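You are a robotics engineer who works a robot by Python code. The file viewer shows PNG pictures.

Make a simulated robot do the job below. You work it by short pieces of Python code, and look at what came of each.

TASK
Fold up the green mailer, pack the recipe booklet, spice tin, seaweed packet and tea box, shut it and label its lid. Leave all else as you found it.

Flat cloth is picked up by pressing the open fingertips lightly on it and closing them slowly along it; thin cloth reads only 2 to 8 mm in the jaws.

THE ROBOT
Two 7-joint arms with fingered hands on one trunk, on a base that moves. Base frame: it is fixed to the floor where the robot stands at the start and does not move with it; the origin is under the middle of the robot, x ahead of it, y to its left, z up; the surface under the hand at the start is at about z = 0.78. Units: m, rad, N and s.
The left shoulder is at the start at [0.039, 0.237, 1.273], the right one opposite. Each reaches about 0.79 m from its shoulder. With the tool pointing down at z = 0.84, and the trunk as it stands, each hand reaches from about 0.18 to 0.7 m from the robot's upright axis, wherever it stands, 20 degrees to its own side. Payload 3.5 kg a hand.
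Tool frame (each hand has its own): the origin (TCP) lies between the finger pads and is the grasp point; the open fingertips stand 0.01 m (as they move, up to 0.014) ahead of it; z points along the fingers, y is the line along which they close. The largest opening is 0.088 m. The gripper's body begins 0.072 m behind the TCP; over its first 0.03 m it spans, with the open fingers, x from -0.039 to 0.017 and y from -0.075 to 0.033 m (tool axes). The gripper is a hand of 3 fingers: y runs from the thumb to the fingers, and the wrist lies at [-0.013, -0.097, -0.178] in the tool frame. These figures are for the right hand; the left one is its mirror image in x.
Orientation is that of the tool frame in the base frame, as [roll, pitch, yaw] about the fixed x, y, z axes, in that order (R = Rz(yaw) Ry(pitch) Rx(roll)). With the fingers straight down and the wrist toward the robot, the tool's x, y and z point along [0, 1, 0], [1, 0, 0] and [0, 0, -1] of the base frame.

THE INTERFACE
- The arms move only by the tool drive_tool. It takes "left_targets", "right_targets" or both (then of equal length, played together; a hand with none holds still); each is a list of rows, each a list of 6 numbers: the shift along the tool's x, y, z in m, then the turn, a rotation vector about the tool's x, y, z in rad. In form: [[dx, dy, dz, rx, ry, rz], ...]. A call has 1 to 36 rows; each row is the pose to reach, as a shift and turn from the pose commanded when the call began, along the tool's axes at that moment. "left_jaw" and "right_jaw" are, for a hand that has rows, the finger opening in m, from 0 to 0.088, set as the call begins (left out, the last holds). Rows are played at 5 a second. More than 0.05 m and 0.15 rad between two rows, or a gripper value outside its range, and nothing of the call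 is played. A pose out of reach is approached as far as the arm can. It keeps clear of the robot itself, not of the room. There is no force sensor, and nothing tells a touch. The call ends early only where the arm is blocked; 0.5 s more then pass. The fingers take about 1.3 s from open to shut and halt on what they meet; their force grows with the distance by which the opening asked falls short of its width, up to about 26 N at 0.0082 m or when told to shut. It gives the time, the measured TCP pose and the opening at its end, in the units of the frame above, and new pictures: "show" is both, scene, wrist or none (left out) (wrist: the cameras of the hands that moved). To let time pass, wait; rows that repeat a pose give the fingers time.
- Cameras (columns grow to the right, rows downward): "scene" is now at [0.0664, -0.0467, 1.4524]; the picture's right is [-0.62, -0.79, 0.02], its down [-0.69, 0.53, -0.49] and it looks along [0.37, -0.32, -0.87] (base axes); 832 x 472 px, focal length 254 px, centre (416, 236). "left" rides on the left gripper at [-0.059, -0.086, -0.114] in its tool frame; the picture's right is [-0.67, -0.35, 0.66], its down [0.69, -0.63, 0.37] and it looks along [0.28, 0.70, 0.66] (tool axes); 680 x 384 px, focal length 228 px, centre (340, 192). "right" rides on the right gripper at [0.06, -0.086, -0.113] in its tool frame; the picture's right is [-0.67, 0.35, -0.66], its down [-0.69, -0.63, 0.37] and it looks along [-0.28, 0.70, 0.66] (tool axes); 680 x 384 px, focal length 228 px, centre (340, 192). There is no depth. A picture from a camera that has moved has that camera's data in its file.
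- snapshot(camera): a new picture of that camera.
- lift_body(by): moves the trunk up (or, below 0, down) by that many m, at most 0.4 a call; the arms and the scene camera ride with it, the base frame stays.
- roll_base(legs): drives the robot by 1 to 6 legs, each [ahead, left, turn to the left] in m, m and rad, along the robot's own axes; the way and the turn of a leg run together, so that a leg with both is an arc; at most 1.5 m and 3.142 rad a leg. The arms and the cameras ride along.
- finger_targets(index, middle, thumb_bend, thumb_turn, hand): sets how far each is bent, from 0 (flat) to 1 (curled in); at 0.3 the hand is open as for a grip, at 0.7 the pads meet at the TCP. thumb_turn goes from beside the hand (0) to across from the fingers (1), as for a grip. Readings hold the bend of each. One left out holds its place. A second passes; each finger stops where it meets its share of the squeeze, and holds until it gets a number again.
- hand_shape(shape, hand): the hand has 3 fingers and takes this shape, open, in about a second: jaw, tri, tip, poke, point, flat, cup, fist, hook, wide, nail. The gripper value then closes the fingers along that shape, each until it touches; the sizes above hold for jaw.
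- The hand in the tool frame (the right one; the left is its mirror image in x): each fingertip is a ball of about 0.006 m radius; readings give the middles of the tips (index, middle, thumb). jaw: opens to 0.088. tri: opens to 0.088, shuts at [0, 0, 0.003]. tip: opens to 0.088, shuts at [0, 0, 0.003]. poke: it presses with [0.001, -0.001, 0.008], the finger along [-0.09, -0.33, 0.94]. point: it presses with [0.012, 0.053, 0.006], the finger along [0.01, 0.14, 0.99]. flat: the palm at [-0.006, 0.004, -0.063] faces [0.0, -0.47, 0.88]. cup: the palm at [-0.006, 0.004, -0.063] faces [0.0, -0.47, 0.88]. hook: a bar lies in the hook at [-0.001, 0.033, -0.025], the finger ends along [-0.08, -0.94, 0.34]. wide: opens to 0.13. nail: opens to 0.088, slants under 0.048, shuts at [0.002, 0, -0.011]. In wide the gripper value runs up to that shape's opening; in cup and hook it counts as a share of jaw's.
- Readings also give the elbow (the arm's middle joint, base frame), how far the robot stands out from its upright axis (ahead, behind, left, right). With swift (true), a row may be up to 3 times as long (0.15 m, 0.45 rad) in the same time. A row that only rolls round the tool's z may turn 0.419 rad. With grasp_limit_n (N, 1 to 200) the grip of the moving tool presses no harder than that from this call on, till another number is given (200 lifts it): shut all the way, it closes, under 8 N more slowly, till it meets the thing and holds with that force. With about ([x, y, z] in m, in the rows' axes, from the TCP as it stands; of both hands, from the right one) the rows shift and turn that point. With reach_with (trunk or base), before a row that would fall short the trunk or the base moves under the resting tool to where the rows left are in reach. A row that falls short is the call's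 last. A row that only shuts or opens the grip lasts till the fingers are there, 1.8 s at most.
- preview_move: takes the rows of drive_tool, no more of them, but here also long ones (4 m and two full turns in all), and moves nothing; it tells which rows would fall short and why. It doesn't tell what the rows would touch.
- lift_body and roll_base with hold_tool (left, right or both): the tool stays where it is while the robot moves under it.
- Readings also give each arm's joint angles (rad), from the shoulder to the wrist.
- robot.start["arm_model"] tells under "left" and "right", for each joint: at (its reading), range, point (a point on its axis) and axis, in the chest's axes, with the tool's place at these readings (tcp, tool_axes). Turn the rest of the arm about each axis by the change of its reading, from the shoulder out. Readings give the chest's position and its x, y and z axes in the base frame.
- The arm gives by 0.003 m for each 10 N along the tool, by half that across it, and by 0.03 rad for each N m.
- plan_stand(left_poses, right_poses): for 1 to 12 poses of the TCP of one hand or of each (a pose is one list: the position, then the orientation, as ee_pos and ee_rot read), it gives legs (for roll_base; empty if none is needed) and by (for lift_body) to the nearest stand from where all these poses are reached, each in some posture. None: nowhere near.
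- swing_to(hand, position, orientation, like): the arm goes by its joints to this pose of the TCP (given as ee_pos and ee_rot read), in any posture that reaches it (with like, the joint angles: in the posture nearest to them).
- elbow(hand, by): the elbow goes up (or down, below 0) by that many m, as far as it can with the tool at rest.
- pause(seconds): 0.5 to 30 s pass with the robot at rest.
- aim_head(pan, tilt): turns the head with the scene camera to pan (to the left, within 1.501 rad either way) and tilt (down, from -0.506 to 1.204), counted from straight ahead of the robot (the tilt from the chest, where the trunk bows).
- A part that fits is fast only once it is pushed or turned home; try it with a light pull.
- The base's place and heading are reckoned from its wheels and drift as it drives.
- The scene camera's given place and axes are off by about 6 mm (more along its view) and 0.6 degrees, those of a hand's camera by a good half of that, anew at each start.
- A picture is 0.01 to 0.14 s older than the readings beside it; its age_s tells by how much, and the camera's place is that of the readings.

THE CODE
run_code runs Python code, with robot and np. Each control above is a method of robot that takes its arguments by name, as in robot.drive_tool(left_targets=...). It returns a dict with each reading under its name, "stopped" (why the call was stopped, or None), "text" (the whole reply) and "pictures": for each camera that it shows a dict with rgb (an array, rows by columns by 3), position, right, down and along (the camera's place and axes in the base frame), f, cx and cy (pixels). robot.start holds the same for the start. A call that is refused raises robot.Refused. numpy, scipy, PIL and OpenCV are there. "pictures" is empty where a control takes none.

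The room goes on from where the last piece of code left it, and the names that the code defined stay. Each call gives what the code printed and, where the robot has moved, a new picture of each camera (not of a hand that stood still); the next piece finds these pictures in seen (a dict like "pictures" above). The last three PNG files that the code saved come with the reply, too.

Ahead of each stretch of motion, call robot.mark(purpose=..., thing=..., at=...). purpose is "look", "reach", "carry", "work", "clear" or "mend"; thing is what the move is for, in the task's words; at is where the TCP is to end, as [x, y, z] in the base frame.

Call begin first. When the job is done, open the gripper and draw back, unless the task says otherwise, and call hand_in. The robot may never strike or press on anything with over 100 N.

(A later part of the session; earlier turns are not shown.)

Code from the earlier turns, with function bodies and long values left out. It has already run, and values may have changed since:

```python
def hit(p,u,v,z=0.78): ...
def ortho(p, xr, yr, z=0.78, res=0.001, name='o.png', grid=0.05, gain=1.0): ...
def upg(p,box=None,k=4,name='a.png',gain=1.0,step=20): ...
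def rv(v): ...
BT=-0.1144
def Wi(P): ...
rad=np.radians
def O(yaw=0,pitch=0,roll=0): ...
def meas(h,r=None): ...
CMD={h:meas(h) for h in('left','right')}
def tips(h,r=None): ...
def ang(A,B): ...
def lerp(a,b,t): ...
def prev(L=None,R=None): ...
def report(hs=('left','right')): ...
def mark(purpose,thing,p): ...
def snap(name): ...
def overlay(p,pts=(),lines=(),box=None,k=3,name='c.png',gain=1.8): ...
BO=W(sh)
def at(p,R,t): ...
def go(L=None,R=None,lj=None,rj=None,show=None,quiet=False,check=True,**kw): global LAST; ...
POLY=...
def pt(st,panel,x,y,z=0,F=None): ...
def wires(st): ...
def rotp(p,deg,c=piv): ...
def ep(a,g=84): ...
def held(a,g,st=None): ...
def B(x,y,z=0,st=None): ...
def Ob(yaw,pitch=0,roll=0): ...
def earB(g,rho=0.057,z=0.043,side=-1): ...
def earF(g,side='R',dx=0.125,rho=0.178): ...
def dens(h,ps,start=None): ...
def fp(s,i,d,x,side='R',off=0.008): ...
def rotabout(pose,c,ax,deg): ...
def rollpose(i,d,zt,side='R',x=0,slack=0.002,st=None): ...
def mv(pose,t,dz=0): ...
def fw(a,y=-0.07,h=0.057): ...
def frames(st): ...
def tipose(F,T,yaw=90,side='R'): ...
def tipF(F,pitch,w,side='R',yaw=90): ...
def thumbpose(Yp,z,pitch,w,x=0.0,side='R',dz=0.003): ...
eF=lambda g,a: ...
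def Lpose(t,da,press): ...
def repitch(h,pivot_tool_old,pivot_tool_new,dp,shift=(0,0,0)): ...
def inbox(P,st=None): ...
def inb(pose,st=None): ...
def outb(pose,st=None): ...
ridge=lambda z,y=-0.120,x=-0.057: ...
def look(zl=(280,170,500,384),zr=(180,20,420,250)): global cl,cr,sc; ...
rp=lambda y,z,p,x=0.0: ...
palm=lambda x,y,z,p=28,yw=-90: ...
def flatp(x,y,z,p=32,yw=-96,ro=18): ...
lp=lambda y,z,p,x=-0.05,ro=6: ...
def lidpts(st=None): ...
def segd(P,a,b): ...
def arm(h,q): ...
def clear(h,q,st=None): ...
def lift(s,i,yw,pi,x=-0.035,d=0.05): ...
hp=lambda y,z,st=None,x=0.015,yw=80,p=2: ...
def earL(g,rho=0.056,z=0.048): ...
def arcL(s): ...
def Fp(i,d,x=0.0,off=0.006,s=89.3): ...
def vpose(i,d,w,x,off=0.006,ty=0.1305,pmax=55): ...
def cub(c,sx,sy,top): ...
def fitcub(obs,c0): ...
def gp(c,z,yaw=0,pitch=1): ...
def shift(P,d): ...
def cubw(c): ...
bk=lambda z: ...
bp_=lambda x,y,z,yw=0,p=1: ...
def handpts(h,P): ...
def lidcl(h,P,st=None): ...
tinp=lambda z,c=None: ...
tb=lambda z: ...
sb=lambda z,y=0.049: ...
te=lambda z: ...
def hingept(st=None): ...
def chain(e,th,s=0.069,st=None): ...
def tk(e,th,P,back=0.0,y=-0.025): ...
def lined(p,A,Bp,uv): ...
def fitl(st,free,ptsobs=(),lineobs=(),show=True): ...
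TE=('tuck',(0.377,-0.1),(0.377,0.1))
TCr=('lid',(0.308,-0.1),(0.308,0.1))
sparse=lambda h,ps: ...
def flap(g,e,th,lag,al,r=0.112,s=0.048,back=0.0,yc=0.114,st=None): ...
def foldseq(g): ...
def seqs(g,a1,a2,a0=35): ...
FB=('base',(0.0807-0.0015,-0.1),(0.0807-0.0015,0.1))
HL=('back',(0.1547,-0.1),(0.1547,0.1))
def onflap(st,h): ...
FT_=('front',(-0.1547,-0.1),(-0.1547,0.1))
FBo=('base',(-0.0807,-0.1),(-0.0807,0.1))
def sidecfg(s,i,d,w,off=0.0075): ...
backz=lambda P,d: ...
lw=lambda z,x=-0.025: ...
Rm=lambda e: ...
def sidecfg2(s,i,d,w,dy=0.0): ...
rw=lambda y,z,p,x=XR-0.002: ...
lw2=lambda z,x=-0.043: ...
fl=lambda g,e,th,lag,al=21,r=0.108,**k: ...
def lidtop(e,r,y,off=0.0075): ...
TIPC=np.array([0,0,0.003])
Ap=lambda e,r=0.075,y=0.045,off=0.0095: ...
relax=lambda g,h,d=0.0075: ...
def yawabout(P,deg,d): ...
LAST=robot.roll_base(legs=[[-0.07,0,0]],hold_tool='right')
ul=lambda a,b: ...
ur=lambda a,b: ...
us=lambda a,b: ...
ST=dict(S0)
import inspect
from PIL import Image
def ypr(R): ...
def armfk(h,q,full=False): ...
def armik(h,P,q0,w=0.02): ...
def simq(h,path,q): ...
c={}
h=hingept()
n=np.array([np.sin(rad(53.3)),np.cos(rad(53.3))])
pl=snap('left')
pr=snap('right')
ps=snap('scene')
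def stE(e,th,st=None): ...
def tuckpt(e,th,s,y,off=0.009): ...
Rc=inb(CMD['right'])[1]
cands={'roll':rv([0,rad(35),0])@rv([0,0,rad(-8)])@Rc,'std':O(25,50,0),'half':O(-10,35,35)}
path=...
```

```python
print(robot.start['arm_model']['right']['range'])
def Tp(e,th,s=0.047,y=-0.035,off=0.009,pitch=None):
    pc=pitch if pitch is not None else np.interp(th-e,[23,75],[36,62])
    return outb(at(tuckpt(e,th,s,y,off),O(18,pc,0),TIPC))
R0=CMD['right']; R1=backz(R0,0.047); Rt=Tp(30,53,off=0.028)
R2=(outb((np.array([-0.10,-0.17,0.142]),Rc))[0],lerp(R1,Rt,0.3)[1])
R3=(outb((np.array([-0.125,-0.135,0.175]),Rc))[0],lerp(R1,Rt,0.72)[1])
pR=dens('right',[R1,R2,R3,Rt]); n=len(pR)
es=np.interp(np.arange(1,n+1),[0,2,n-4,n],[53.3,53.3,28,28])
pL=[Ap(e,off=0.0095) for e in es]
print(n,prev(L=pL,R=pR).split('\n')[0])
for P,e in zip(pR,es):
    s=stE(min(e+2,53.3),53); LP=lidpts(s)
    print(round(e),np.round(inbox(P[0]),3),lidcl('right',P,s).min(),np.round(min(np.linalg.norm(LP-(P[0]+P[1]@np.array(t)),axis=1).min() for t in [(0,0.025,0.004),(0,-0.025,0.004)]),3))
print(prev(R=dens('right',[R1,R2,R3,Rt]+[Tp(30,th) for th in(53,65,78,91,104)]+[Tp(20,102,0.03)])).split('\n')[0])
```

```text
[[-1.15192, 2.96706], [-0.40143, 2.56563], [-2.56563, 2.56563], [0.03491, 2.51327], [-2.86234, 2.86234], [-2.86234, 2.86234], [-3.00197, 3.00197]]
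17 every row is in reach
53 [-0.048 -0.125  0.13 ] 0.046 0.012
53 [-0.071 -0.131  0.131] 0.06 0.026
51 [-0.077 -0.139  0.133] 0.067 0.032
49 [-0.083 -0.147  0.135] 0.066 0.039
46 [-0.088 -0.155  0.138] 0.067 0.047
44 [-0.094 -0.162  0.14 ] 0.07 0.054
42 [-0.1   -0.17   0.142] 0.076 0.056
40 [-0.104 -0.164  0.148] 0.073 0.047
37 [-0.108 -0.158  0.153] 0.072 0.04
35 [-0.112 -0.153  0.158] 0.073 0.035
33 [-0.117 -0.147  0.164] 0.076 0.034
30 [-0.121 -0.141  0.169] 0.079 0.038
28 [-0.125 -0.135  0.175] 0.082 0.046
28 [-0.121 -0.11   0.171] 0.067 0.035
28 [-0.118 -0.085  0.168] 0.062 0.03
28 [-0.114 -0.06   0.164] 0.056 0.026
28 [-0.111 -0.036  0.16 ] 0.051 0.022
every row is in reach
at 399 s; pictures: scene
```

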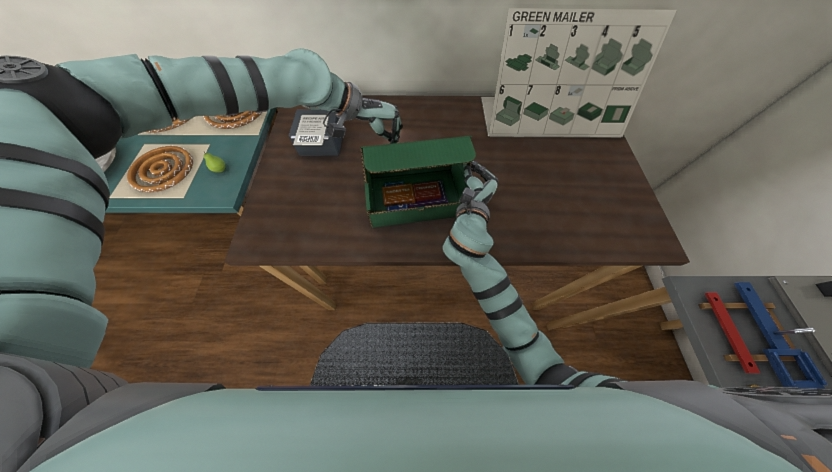

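```python
P_,_=armfk('right',LAST['right_joint angles'],True); print(P_[0],meas('right')[0])
mark('clear','right dust flap',R1[0])
go(L=[Ap(53.3,off=0.0095)],R=[CMD['right']],rj=0.036)
```

```text
[-0.0269  0.0708 -0.155 ] [-0.0291  0.0703 -0.1552]
NOTE ["left joints allow a turn about the tool's z of: [1.047, -0.524]", "right joints allow a turn about the tool's z of: [0.524, -0.524]"]
t 400.2
left tcp [ 0.1074  0.1079 -0.0467] err mm [  73.9   49.5 -189.4] rot [-107.3 -123.3  -72.6] open 0.0 jaw [0.73, 0.74, 0.72, 1.0]
   tipsW [[0.1116, 0.1029, -0.0484], [0.1119, 0.1108, -0.0396], [0.1005, 0.1153, -0.0524]] tool [[-0.0043, -0.0052, -0.0006], [0.0075, -0.0047, -0.0009], [0.0, 0.0112, -0.0029]] q [1.559, 0.857, -1.59, 1.421, 2.421, -0.6, -0.471]
right tcp [-0.0295  0.0703 -0.1543] err mm [ -17.3  183.8 -283.3] rot [-107.2 -123.   -72.7] open 0.0022 jaw [0.69, 0.67, 0.69, 1.0]
   tipsW [[-0.0333, 0.0788, -0.1571], [-0.041, 0.0687, -0.1466], [-0.0189, 0.0696, -0.1498]] tool [[0.0063, 0.0063, 0.004], [-0.01, 0.0089, 0.0039], [-0.0001, -0.0111, 0.0031]] q [0.134, 0.051, -0.483, 1.937, -0.764, -1.079, 2.972]
at 400 s; pictures: scene, right
```

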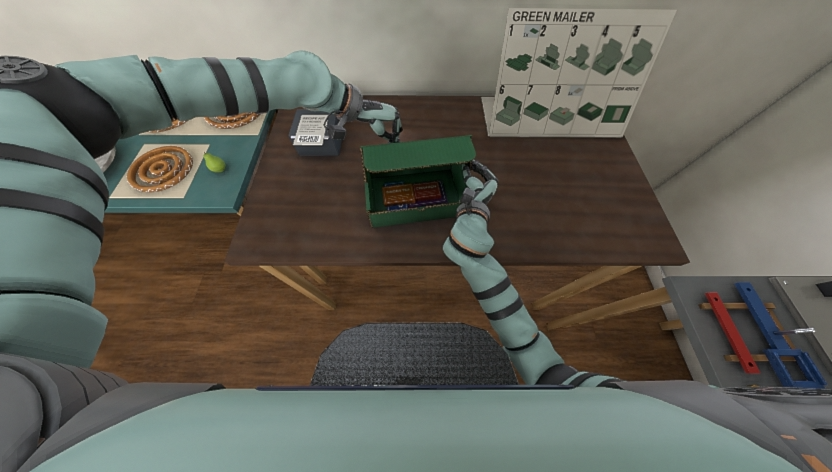

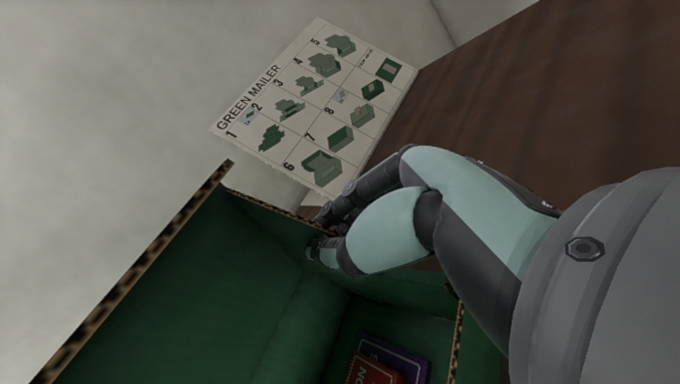

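```python
import linecache,re
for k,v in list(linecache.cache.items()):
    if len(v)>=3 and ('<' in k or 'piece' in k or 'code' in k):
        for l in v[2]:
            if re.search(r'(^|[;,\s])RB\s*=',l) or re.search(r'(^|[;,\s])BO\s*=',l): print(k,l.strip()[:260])
print(BO)
```

```text
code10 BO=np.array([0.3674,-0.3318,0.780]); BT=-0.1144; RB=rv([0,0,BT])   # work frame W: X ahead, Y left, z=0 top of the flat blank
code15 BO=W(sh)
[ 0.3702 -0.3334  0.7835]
at 400 s; pictures: none, as the robot has not moved
```

```python
print(BT); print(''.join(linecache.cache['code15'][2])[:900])
RB=rv([0,0,BT])
report()
# names used by the helpers, not to be overwritten
import types
used=set()
for k,v in list(globals().items()):
    if isinstance(v,types.FunctionType) and v.__globals__ is globals():
        used|={n_ for n_ in v.__code__.co_names if n_ in globals() and not callable(globals()[n_]) and not isinstance(globals()[n_],types.ModuleType)}
print(sorted(used))
```

```text
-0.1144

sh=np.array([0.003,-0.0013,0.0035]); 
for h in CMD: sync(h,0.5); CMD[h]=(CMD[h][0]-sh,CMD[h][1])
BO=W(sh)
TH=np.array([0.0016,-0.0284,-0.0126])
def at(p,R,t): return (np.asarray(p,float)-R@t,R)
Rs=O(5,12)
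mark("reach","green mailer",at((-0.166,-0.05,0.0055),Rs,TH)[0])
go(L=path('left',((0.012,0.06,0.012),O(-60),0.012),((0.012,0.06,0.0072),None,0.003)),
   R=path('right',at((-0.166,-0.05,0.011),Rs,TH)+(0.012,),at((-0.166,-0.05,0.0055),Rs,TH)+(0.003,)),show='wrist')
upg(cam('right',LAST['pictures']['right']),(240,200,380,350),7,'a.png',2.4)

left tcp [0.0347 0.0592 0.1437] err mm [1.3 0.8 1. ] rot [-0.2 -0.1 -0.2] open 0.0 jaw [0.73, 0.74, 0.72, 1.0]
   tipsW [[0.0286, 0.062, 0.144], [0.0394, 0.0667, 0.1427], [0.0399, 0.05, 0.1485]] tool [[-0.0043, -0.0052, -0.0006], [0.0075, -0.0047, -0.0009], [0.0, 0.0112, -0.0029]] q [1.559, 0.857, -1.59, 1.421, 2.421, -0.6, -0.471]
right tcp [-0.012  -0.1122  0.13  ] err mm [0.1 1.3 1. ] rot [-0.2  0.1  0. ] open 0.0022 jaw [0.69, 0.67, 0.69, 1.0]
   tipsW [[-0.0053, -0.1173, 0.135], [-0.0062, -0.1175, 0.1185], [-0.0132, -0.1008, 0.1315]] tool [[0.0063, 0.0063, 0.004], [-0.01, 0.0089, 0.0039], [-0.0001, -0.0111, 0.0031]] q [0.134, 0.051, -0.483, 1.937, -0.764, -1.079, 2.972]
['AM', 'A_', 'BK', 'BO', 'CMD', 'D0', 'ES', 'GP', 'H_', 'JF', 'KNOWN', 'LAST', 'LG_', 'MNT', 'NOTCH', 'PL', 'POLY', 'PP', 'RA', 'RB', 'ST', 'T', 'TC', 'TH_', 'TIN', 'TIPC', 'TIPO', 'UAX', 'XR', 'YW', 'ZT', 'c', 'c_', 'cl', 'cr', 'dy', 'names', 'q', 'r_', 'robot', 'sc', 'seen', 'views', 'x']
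at 400 s; pictures: none, as the robot has not moved
```

```python
r=robot.snapshot(camera='right'); print({k:r[k] for k in r if k in('clock','right_opening','right_bend','left_bend')})
Image.fromarray(r['pictures']['right']['rgb']).save('/tmp/a.png')
Image.fromarray(snap('left')['rgb']).save('/tmp/b.png')
```

```text
{}
at 401 s; pictures: a.png, b.png
```

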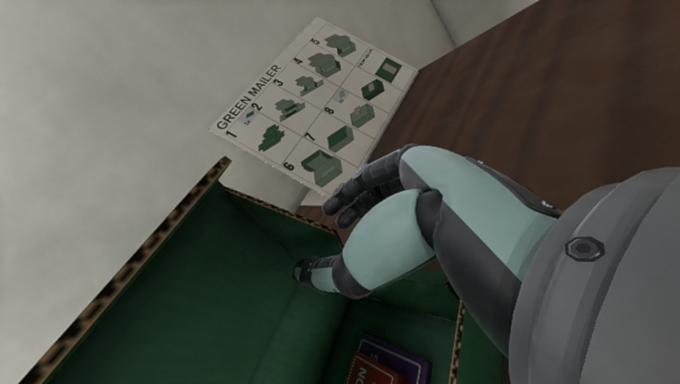

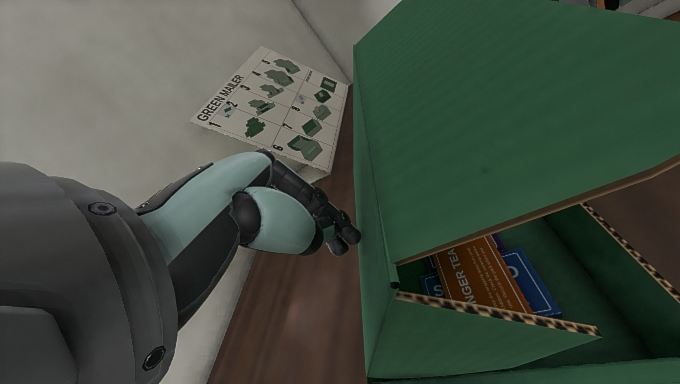

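```python
mark('work','mailer lid',pL[-1][0])
go(L=pL,R=pR)
hp=hingept()
print(inbox(tips('left')))
```

```text
NOTE ["left joints allow a turn about the tool's z of: [1.396, -0.524]", "right joints allow a turn about the tool's z of: [1.222, -3.316]"]
t 404.8
left tcp [0.0098 0.0549 0.1223] err mm [ 0.6 -0.4  1.8] rot [-0.  -0.2 -0.1] open 0.0 jaw [0.71, 0.74, 0.71, 1.0]
   tipsW [[0.0041, 0.0527, 0.1196], [0.0152, 0.0643, 0.121], [0.0147, 0.0464, 0.1269]] tool [[-0.0056, -0.0011, 0.0033], [0.009, -0.006, -0.001], [0.0001, 0.0105, -0.0028]] q [1.541, 0.874, -1.648, 1.522, 2.332, -0.478, -0.449]
right tcp [-0.1074 -0.0393  0.1603] err mm [-0.5  1.8 -0.1] rot [-0.  -0.3  0. ] open 0.0361 jaw [0.54, 0.53, 0.54, 1.0]
   tipsW [[-0.0904, -0.0248, 0.1727], [-0.0835, -0.0397, 0.1718], [-0.1244, -0.0477, 0.1425]] tool [[0.0059, 0.0247, 0.0027], [-0.0106, 0.024, 0.0034], [-0.0003, -0.0258, 0.0031]] q [0.63, 0.768, -0.976, 2.423, 0.168, -1.405, 1.511]
[[0.0112 0.0437 0.1196]
 [0.0235 0.0537 0.121 ]
 [0.0208 0.036  0.1269]]
at 405 s; pictures: scene, right, left
```

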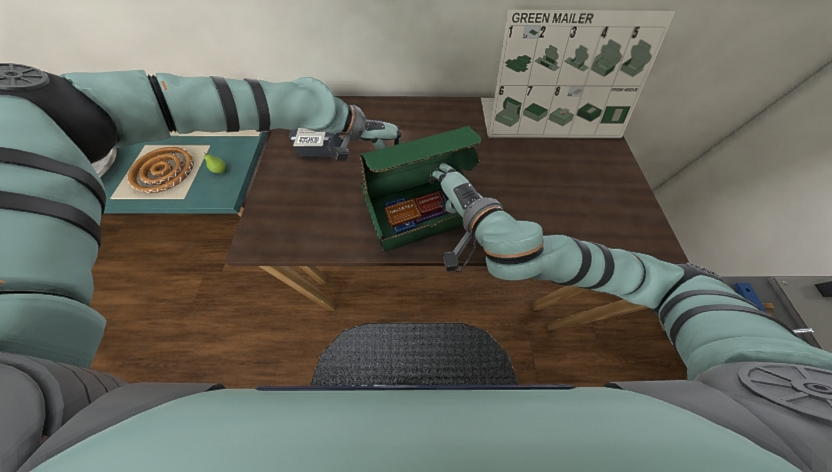

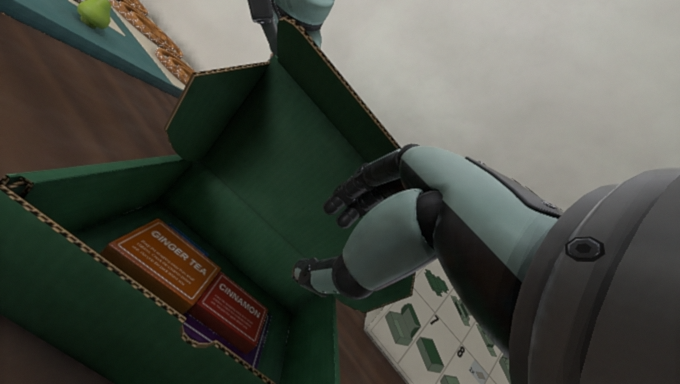

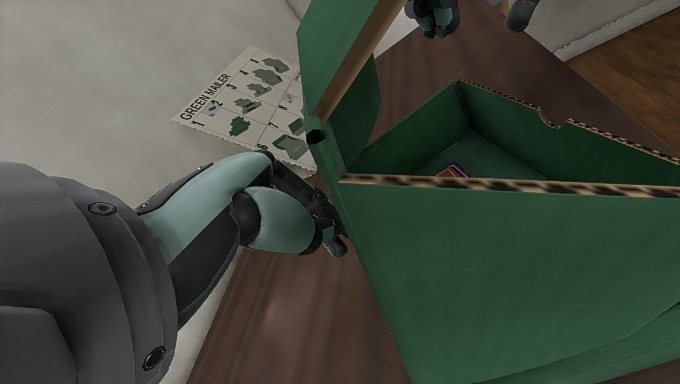

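```python
print(TE,TCr,HL,FB,FT_,FBo)
pl=snap('left'); pr=snap('right'); ps=snap('scene')
upg(ps,(340,110,500,260),7,'/tmp/a.png',1.8,10)
upg(pr,(0,0,440,384),2.5,'/tmp/b.png',2.0,20)
upg(pl,(280,0,680,384),2.5,'/tmp/c.png',1.8,20)
```

```text
('tuck', (0.377, -0.1), (0.377, 0.1)) ('lid', (0.308, -0.1), (0.308, 0.1)) ('back', (0.1547, -0.1), (0.1547, 0.1)) ('base', (0.07919999999999999, -0.1), (0.07919999999999999, 0.1)) ('front', (-0.1547, -0.1), (-0.1547, 0.1)) ('base', (-0.0807, -0.1), (-0.0807, 0.1))
at 407 s; pictures: a.png, b.png, c.png
```

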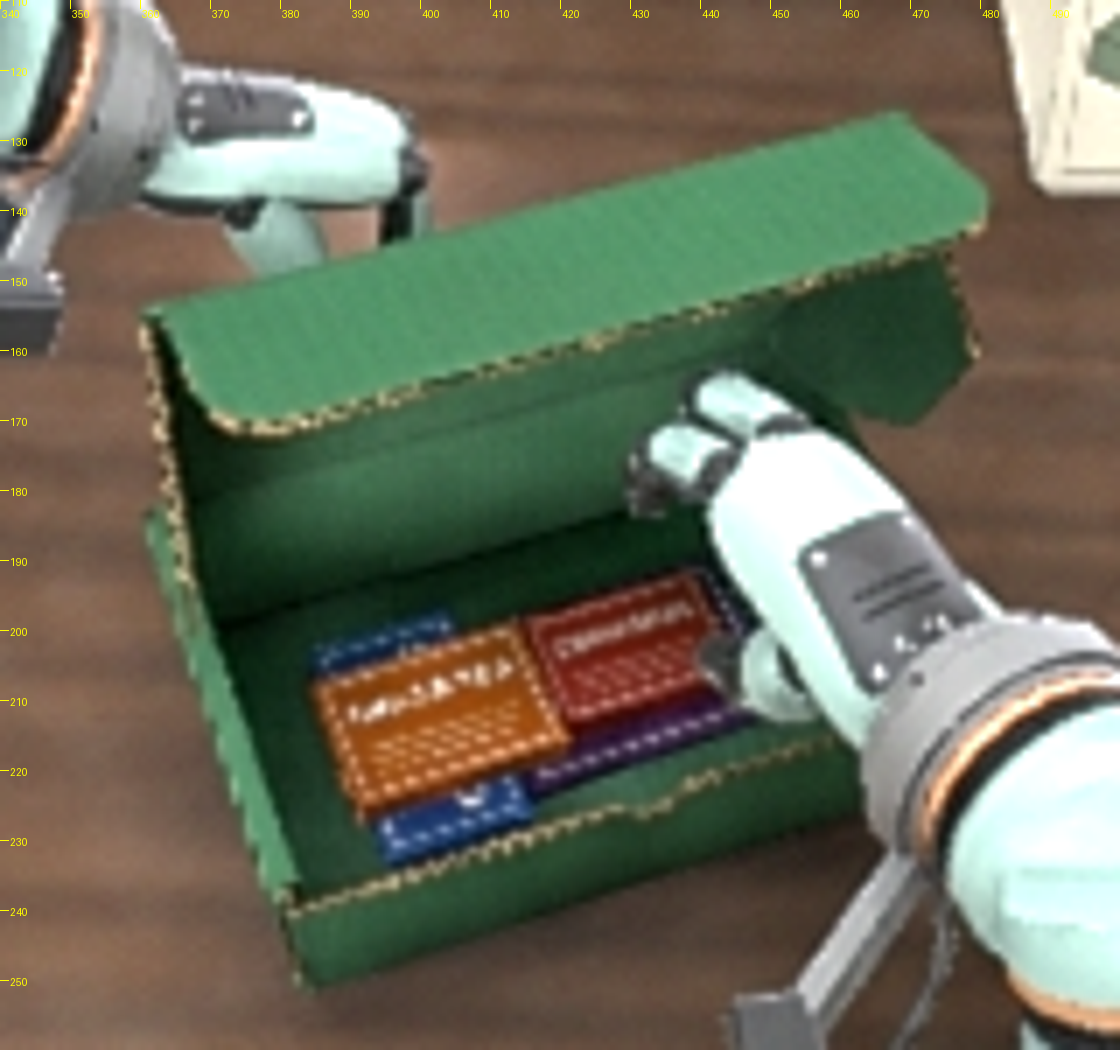

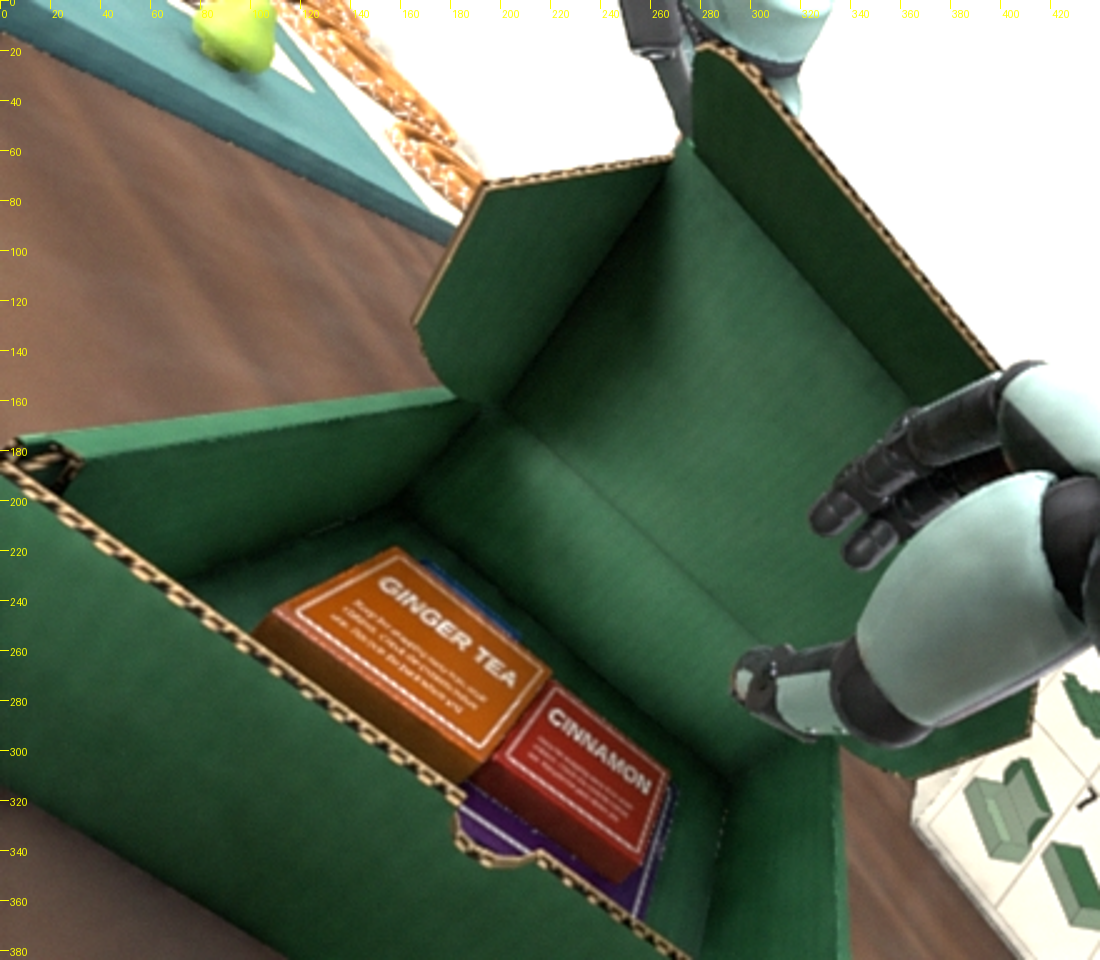

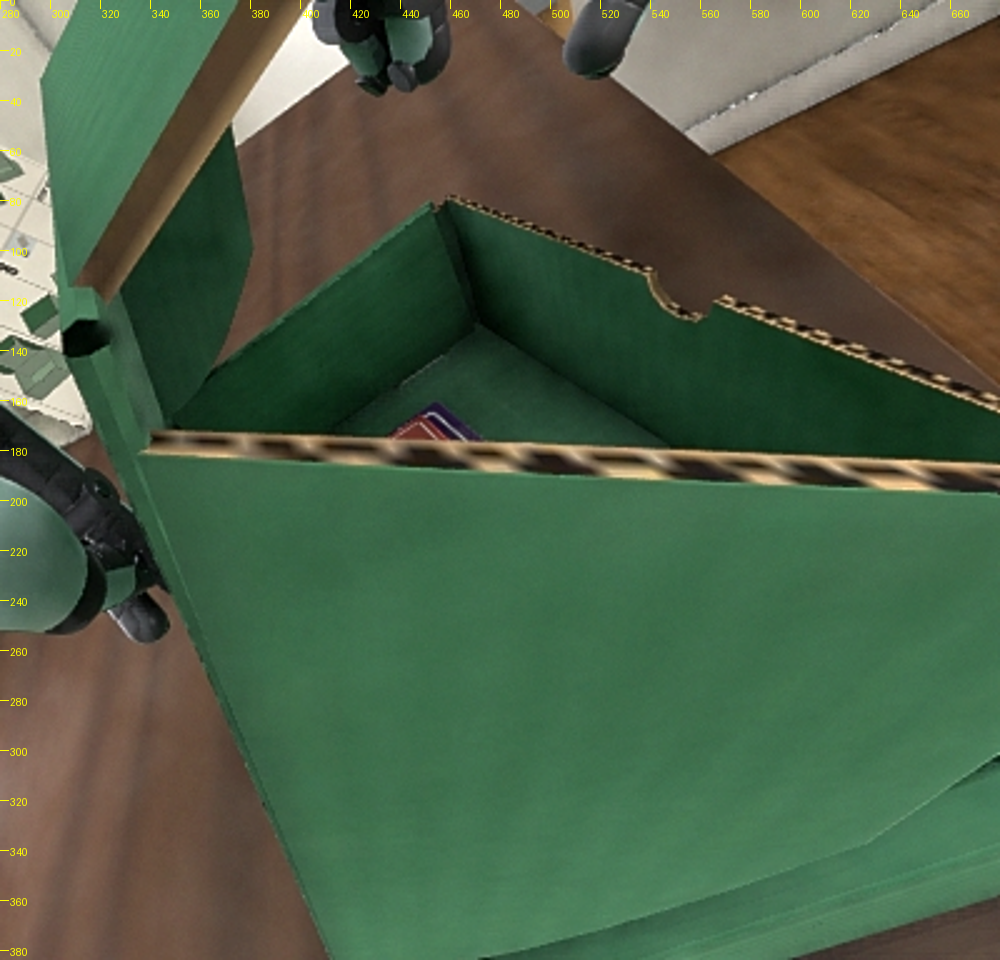

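```python
print(list(pl.keys()))
obsL=[(ps,(397.1,166.4),*TE),(ps,(461.4,148.3),*TE),(ps,(411.4,229.7),*FT_),(ps,(454.3,216.9),*FT_),(ps,(382.9,196.4),*FB),(ps,(425.7,185.4),*FB),(ps,(382.9,176),*HL),(ps,(432.9,163.6),*HL),
(pr,(40,214),*FT_),(pr,(160,300),*FT_),(pr,(260,374),*FT_),(pr,(220,182),*HL),(pr,(280,236),*HL),(pr,(288,74),*TCr),(pr,(352,144),*TCr),(pr,(320,48),*TE),(pr,(380,122),*TE),(pr,(40,342),*FBo),(pr,(100,376),*FBo),
(pl,(500,94.8),*FT_),(pl,(640,147),*FT_)]
obsP=[(ps,(383.6,250.7),'base',-0.0822,0.123),(ps,(361.4,154.6),'lid',0.308,0.1135),(ps,(468.6,126),'lid',0.308,-0.1135),(pr,(160,200),'base',0.079,0.114),(pr,(292,311),'base',0.079,-0.114),(pl,(470.8,130),'base',-0.079,-0.114),(pr,(274,56),'lid',0.308,0.1135)]
s_=dict(ST); s_.update(x=-0.04,y=0.0,yaw=20,lid=20)
S1=fitl(s_,['x','y','yaw','front','back','lid','tuck'],obsP,obsL)
print('e',180-S1['back']-S1['lid'])
print(POLY['dL'] if 'dL' in POLY else list(POLY))
overlay(ps,[],wires(S1),(340,110,500,260),6,'/tmp/a.png',1.8)
overlay(pr,[],wires(S1),(0,0,440,384),2.5,'/tmp/b.png',1.8)
overlay(pl,[],wires(S1),(280,0,680,384),2.5,'/tmp/c.png',1.6)
```

```text
['position', 'right', 'down', 'along', 'f', 'cx', 'cy', 'age_s', 'rgb']
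{'x': -0.0497, 'y': -0.0053, 'yaw': 20.8711, 'front': 86.7215, 'back': 90.3318, 'lid': 20.734, 'tuck': 51.9657} res [ 1.5  2.2 -0.8  0.9  2.1 -0.  -1.7  1.6  0.8  1.5  2.4  0.3  0.2 -0.5  0.  -0.   1.3 -0.   0.1 -1.6  1.5 -0.4  0.8  0.6 -1.6 -2.2 -1.6 -1.8  0.   0.3 -0.3
 -1.5 -0.3 -0.4 -0.2]
e 68.9341778454446
[(0.156, 0.1125), (0.163, 0.133), (0.185, 0.158), (0.222, 0.178), (0.278, 0.178), (0.303, 0.1125)]
at 407 s; pictures: a.png, b.png, c.png
```

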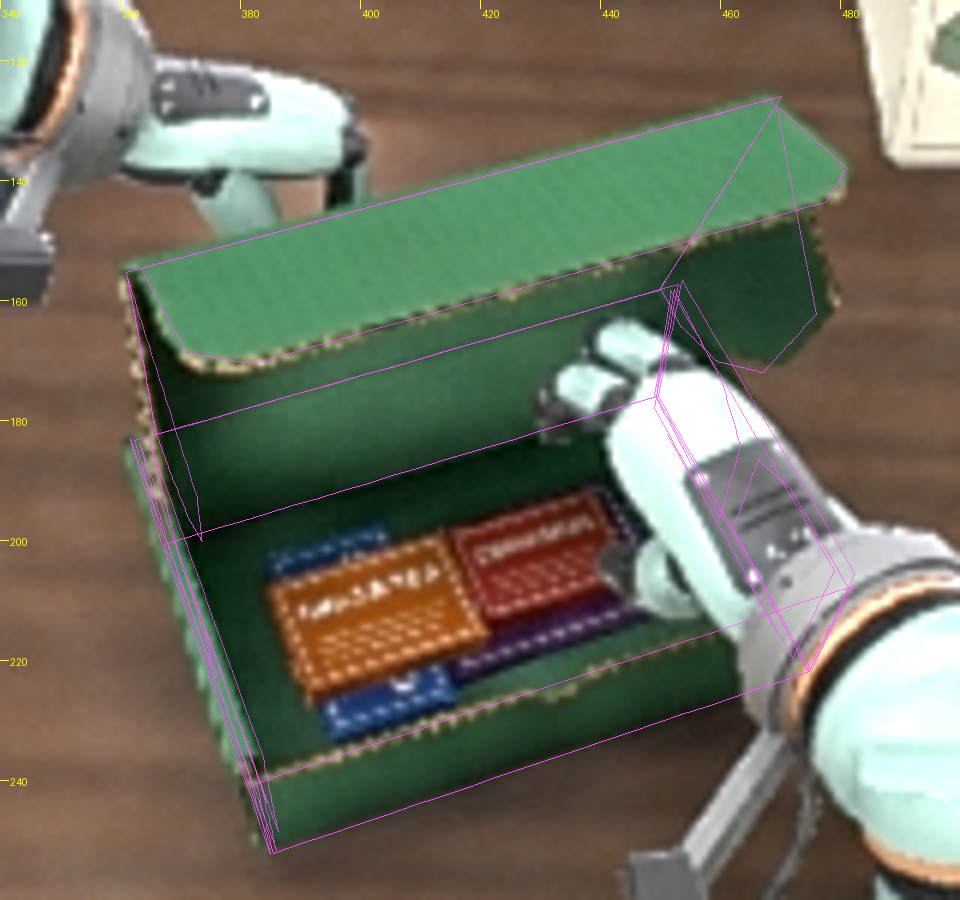

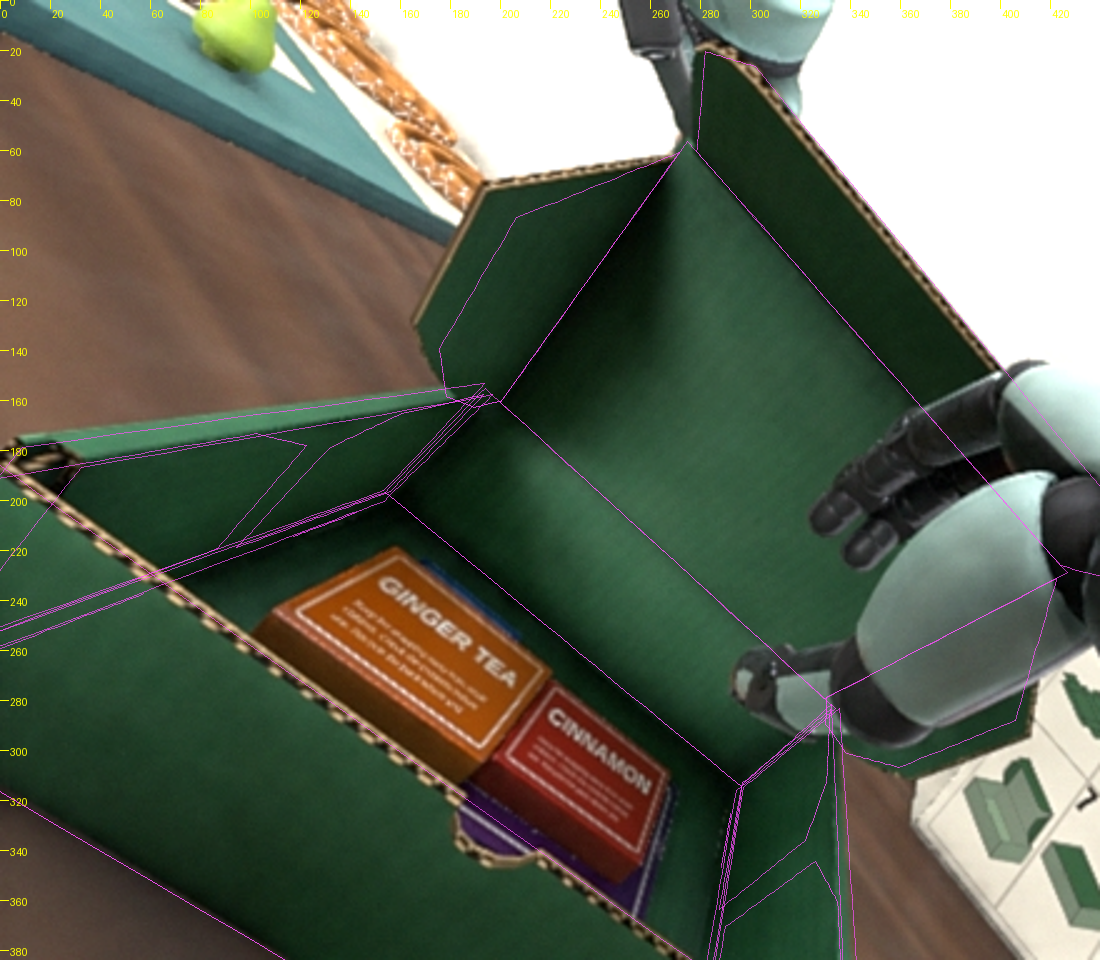

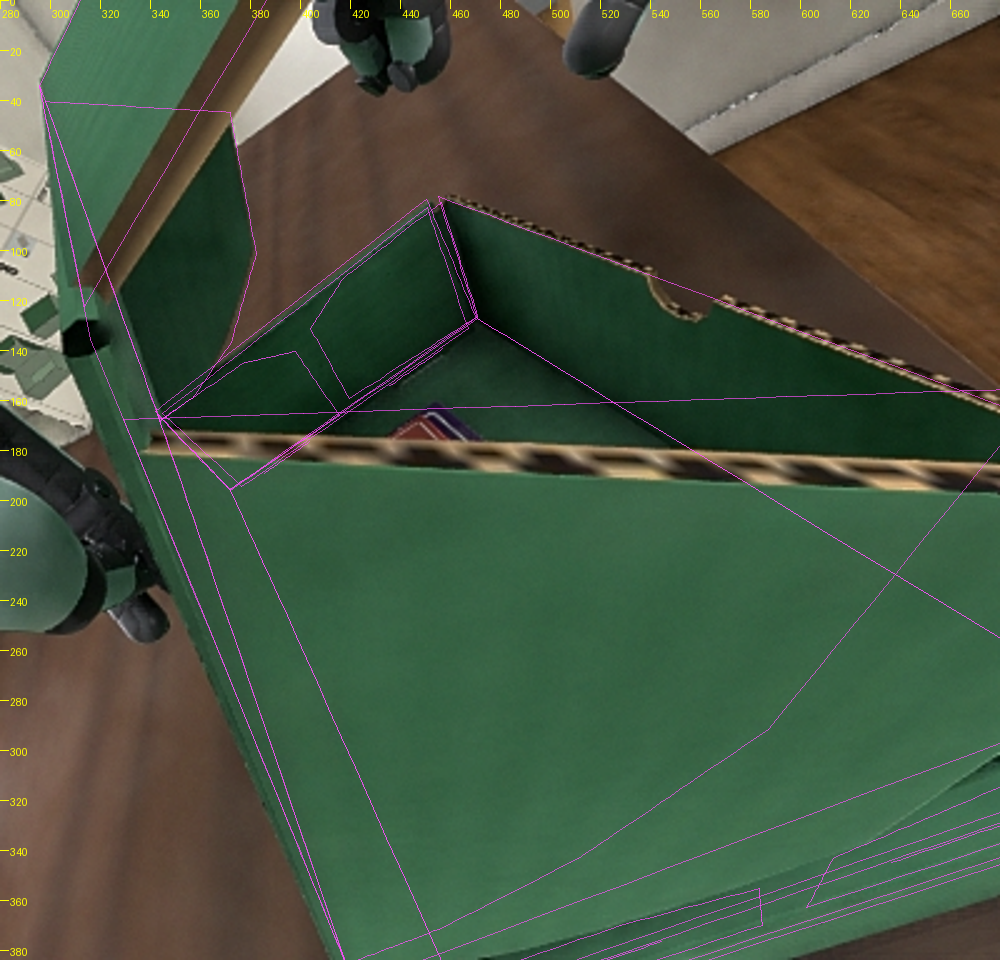

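```python
S2=fitl(S1,['dL','dR'],[(pr,(193.2,73.2),'dL',0.278,0.178),(pr,(165.6,128.8),'dL',0.222,0.178),(pr,(412.8,294),'dR',0.222,-0.178),(pr,(362,311),'dR',0.185,-0.158),(ps,(479.6,160.3),'dR',0.222,-0.178)])
for nm,g in(('dL',1),('dR',-1)):
    print(nm,[np.round(inbox(Wi(pt(S2,nm,x,g*y)) if np.linalg.norm(pt(S2,nm,x,g*y))>0.5 else pt(S2,nm,x,g*y),S2),4).tolist() for x,y in POLY['dL'][:4]])
upg(pr,(150,120,230,200),12,'/tmp/a.png',3.0,10)
upg(pl,(320,110,400,190),12,'/tmp/b.png',2.6,10)
upg(pl,(440,280,680,384),4.5,'/tmp/c.png',2.2,20)
```

```text
{'dL': 79.9446, 'dR': 20.1309} res [  1.    0.3  -0.7  -0.8 -16.   11.5   2.9 -10.2   4.8 -12. ]
dL [[0.0798, 0.1125, 0.0752], [0.0585, 0.1161, 0.0745], [0.0276, 0.1204, 0.0862], [-0.0041, 0.1239, 0.1136]]
dR [[0.0798, -0.1125, 0.0752], [0.0707, -0.1317, 0.0792], [0.0548, -0.1552, 0.0966], [0.035, -0.174, 0.1287]]
at 407 s; pictures: a.png, b.png, c.png
```

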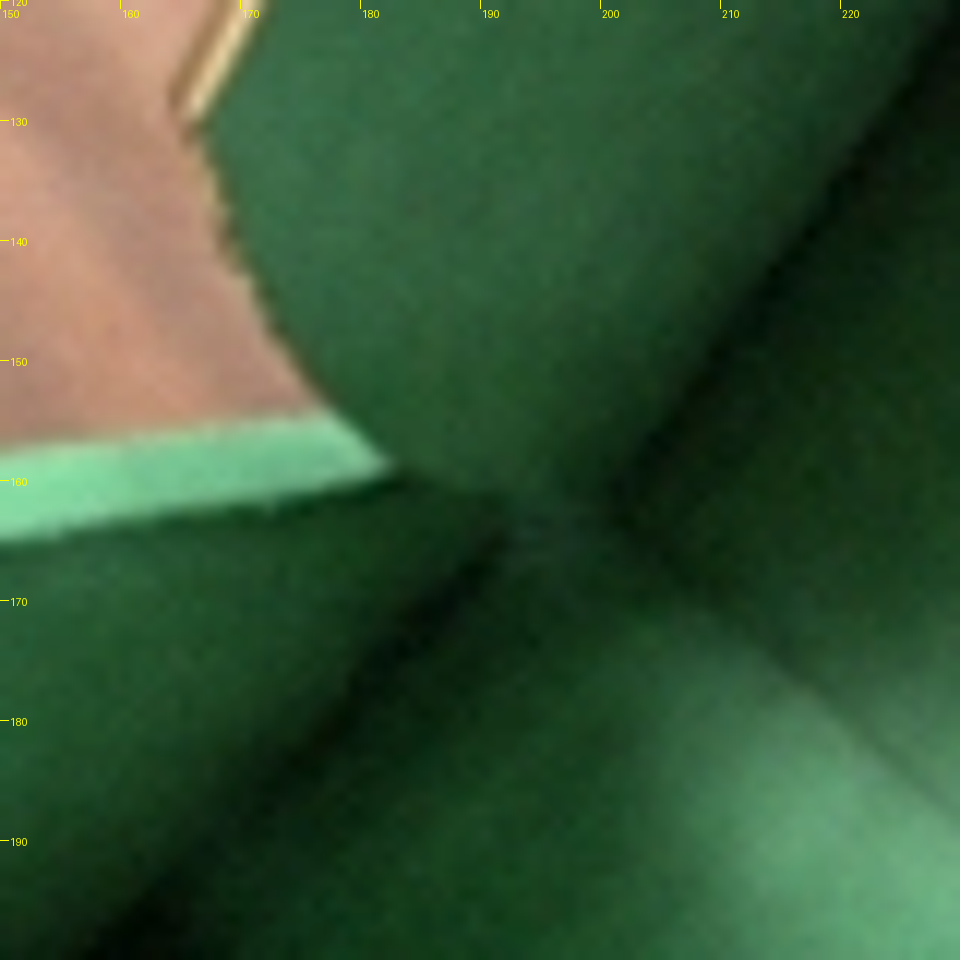

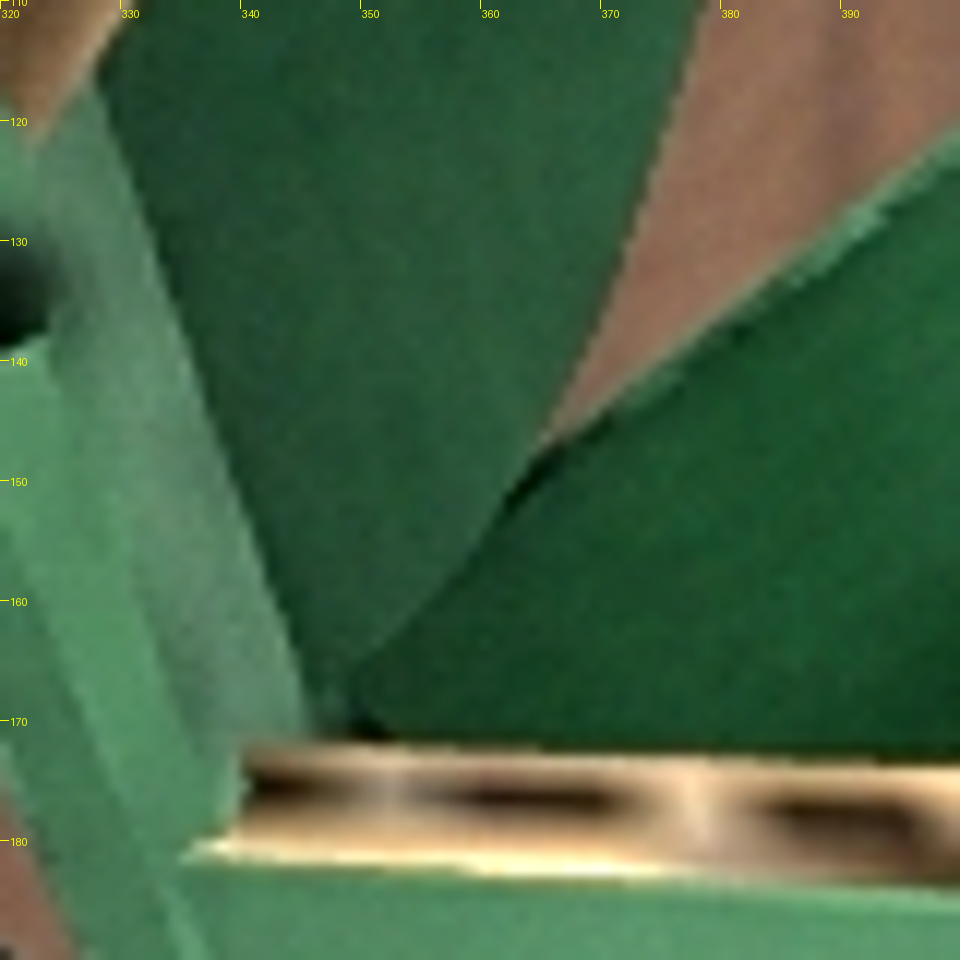

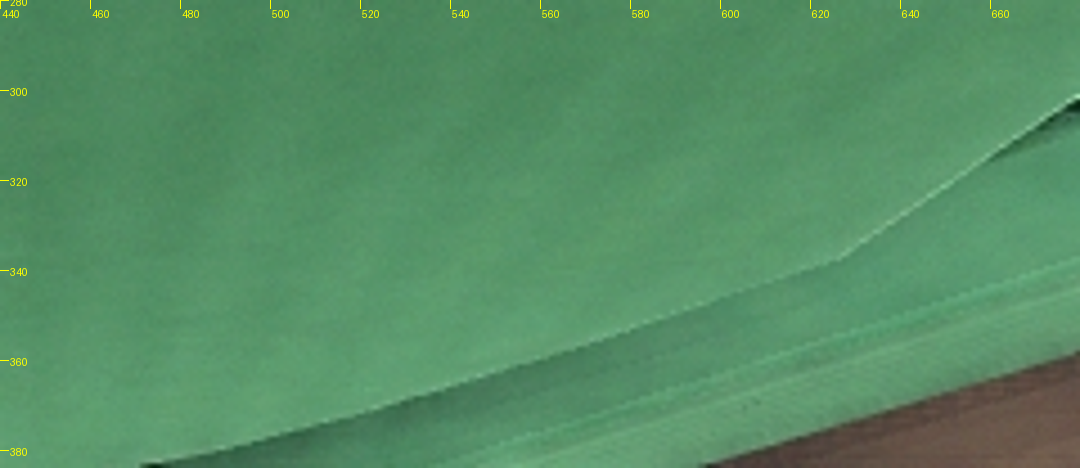

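```python
S2=fitl(S1,['dL','dR'],[(pr,(193.2,73.2),'dL',0.278,0.178),(pr,(165.6,128.8),'dL',0.222,0.178),(pr,(412.8,294),'dR',0.278,-0.178),(pr,(362,311),'dR',0.222,-0.178),(ps,(479.6,160.3),'dR',0.278,-0.178)])
ST=dict(S2)
for h_ in CMD: print(h_,np.round(inb(CMD[h_])[0],3),ypr(inb(CMD[h_])[1]))
print(inbox(tips('left')))
def Tp(e,th,s=0.047,y=-0.01,off=0.009,pitch=30,yaw=8):
    return outb(at(tuckpt(e,th,s,y,off),O(yaw,pitch,0),TIPC))
Bp=lambda x,y,z,yw,p_,ro=0:outb((np.array([x,y,z]),O(yw,p_,ro)))
wR=[Bp(-0.088,-0.012,0.205,8,30),Bp(-0.072,-0.012,0.258,8,22),Bp(-0.015,-0.01,0.255,8,14),Tp(69,52,0.016,pitch=10,off=0.013)]
pR1=dens('right',wR)
arc=[Tp(e_,th_,0.016,pitch=p_) for e_,th_,p_ in[(67,53,10),(64,54,11),(61,55,12),(58,55,13),(55,56,14)]]
print(len(pR1),prev(R=pR1+arc).split('\n')[0])
LP=lidpts(ST)
for P in pR1:
    dl=min(np.linalg.norm(a_-b_)-ra-rb for a_,ra in handpts('right',P) for b_,rb in handpts('left',CMD['left']))
    print(np.round(inbox(P[0]),3),lidcl('right',P).min(),np.round(min(np.linalg.norm(LP-(P[0]+P[1]@np.array(t)),axis=1).min() for t in [(0,0.02,0.004),(0,-0.02,0.004)]),3),round(dl,3))
print(np.round(simq('right',pR1+arc,np.array(LAST['right_joint angles']))[[0,3,-6,-1]],2))
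```

```text
{'dL': 79.9446, 'dR': 83.1035} res [ 1.   0.3 -0.7 -0.8 -1.6 -0.9  2.6  0.1 -0.3  0.9]
left [0.077 0.036 0.12 ] [-83.7  10.   -8. ]
right [-0.066 -0.013  0.16 ] [ 4.3 36.  -0. ]
[[0.071  0.0351 0.1196]
 [0.0854 0.0419 0.121 ]
 [0.0786 0.0254 0.1269]]
7 right hand would fall short: row 2 (row 2: joint 4 at its end (1 is at the shoulder); short by 0.009 m and 0.017 rad; another posture of the arm reaches the last pose; with reach_with the robot looks for a place from which the rows are in reach)
[-0.077 -0.013  0.183] 0.006 0.05 0.12
[-0.088 -0.012  0.205] 0.013 0.038 0.133
[-0.08  -0.012  0.231] 0.023 0.02 0.132
[-0.072 -0.012  0.258] 0.045 0.027 0.136
[-0.044 -0.011  0.256] 0.048 0.022 0.118
[-0.015 -0.01   0.255] 0.053 0.012 0.097
[ 0.013 -0.01   0.237] 0.035 0.011 0.066
[[ 0.68  0.82 -0.92  2.49  0.37 -1.47  1.5   0.    0.  ]
 [ 0.53 -0.32 -0.15  2.46  0.85 -2.38  0.66  0.    0.  ]
 [ 0.79 -0.28 -0.04  2.02  0.82 -2.33  0.69  0.    0.  ]
 [ 0.58 -0.23 -0.16  2.2   0.78 -2.22  0.64  0.    0.  ]]
at 409 s; pictures: scene
```

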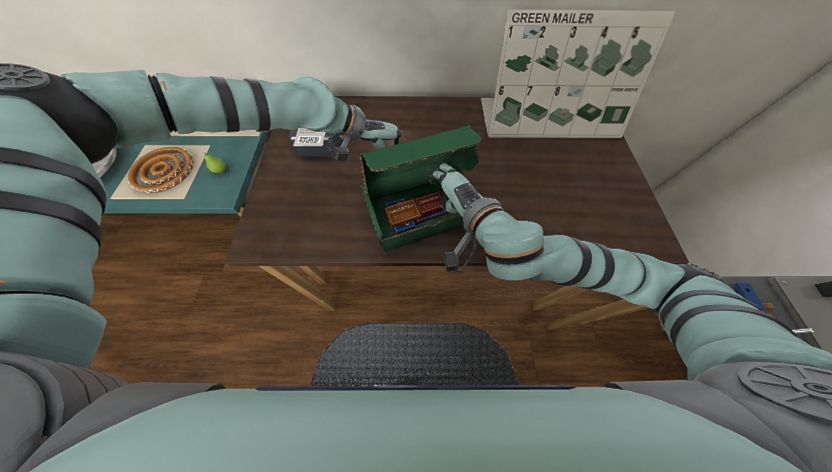

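```python
for yw in(-8,0,8):
    wR=[Bp(-0.088,-0.008,0.185,yw,24),Bp(-0.088,-0.005,0.232,yw,15),Bp(-0.06,-0.005,0.264,yw,12),Bp(-0.012,-0.008,0.256,yw,10),Tp(69,52,0.016,pitch=10,off=0.013,yaw=yw)]
    pR1=dens('right',wR)
    arc=[Tp(e_,th_,0.016,pitch=p_,yaw=yw) for e_,th_,p_ in[(62,55,12),(55,56,14),(46,58,16),(37,60,20),(28,61,24)]]
    push=dens('right',[Tp(28,52,0.05,off=0.016,pitch=30,yaw=yw)]+[Tp(28,th_,0.053,pitch=p_,yaw=yw) for th_,p_ in[(62,36),(75,43),(88,50),(100,56)]]+[Tp(18,100,0.03,pitch=58,yaw=yw),Tp(18,100,0.03,off=0.035,pitch=50,yaw=yw)],start=arc[-1])
    al=pR1+arc+push
    print(yw,len(pR1),len(al),prev(R=al).split('\n')[0])
    print([float(lidcl('right',P).min()) for P in pR1])
    print(np.round(simq('right',al,np.array(LAST['right_joint angles']))[:,3],2))
```

```text
-8 9 21 every row is in reach
[0.015, 0.011, 0.011, 0.006, 0.019, 0.047, 0.05, 0.053, 0.035]
[2.46 2.48 2.49 2.48 2.45 2.32 2.22 2.12 2.02 2.12 2.21 2.29 2.36 2.39 2.49 2.43 2.35 2.25 2.15 2.11 2.26]
0 8 20 every row is in reach
[0.013, 0.011, 0.006, 0.02, 0.048, 0.05, 0.053, 0.034]
[2.47 2.51 2.51 2.48 2.35 2.25 2.14 2.04 2.15 2.23 2.31 2.38 2.41 2.51 2.45 2.37 2.27 2.17 2.13 2.28]
8 8 20 every row is in reach
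[0.013, 0.012, 0.008, 0.021, 0.048, 0.051, 0.053, 0.035]
[2.47 2.51 2.51 2.49 2.35 2.25 2.14 2.04 2.15 2.23 2.31 2.38 2.41 2.51 2.45 2.37 2.27 2.17 2.12 2.28]
at 412 s; pictures: scene
```

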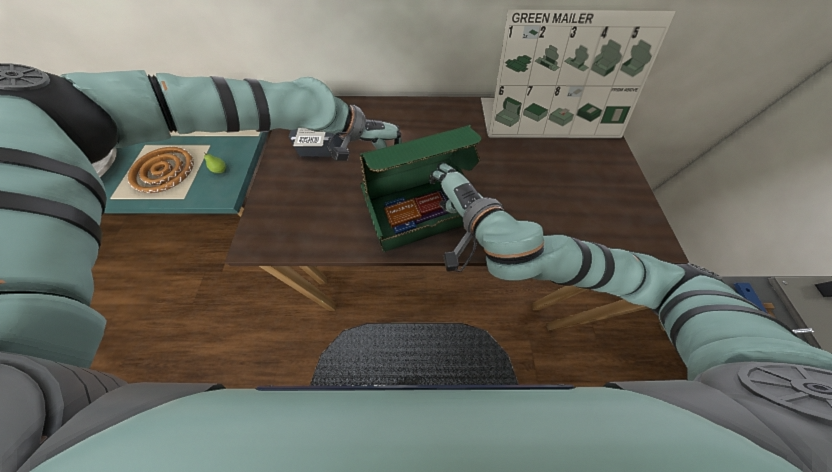

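```python
yw=-6
wR=[Bp(-0.097,0.005,0.178,-10,26),Bp(-0.102,0.02,0.222,-14,16),Bp(-0.085,0.015,0.258,-12,12),Bp(-0.045,0.003,0.266,-8,10),Bp(-0.005,-0.008,0.252,yw,10),Tp(69,52,0.017,pitch=10,off=0.012,yaw=yw)]
pR1=dens('right',wR)
arc=[Tp(e_,th_,0.017,pitch=p_,yaw=yw) for e_,th_,p_ in[(66.5,53,10),(63.5,54,11),(60.5,55,12),(57.5,55,13)]]
print(len(pR1),prev(R=pR1+arc).split('\n')[0])
for P in pR1:
    dl=min(np.linalg.norm(a_-b_)-ra-rb for a_,ra in handpts('right',P) for b_,rb in handpts('left',CMD['left']))
    print(np.round(inbox(P[0]),3),lidcl('right',P).min(),np.round(min(np.linalg.norm(LP-(P[0]+P[1]@np.array(t)),axis=1).min() for t in [(0,0.012,0.004),(0,-0.012,0.004)]),3),round(dl,3))
```

```text
9 every row is in reach
[-0.076 -0.007  0.166] 0.018 0.072 0.115
[-0.087 -0.001  0.172] 0.02 0.072 0.122
[-0.097  0.005  0.178] 0.025 0.073 0.127
[-0.099  0.012  0.2  ] 0.017 0.059 0.122
[-0.102  0.02   0.222] 0.022 0.052 0.12
[-0.085  0.015  0.258] 0.041 0.037 0.124
[-0.045  0.003  0.266] 0.054 0.028 0.117
[-0.005 -0.008  0.252] 0.051 0.016 0.088
[ 0.012 -0.01   0.237] 0.034 0.008 0.069
at 414 s; pictures: scene
```

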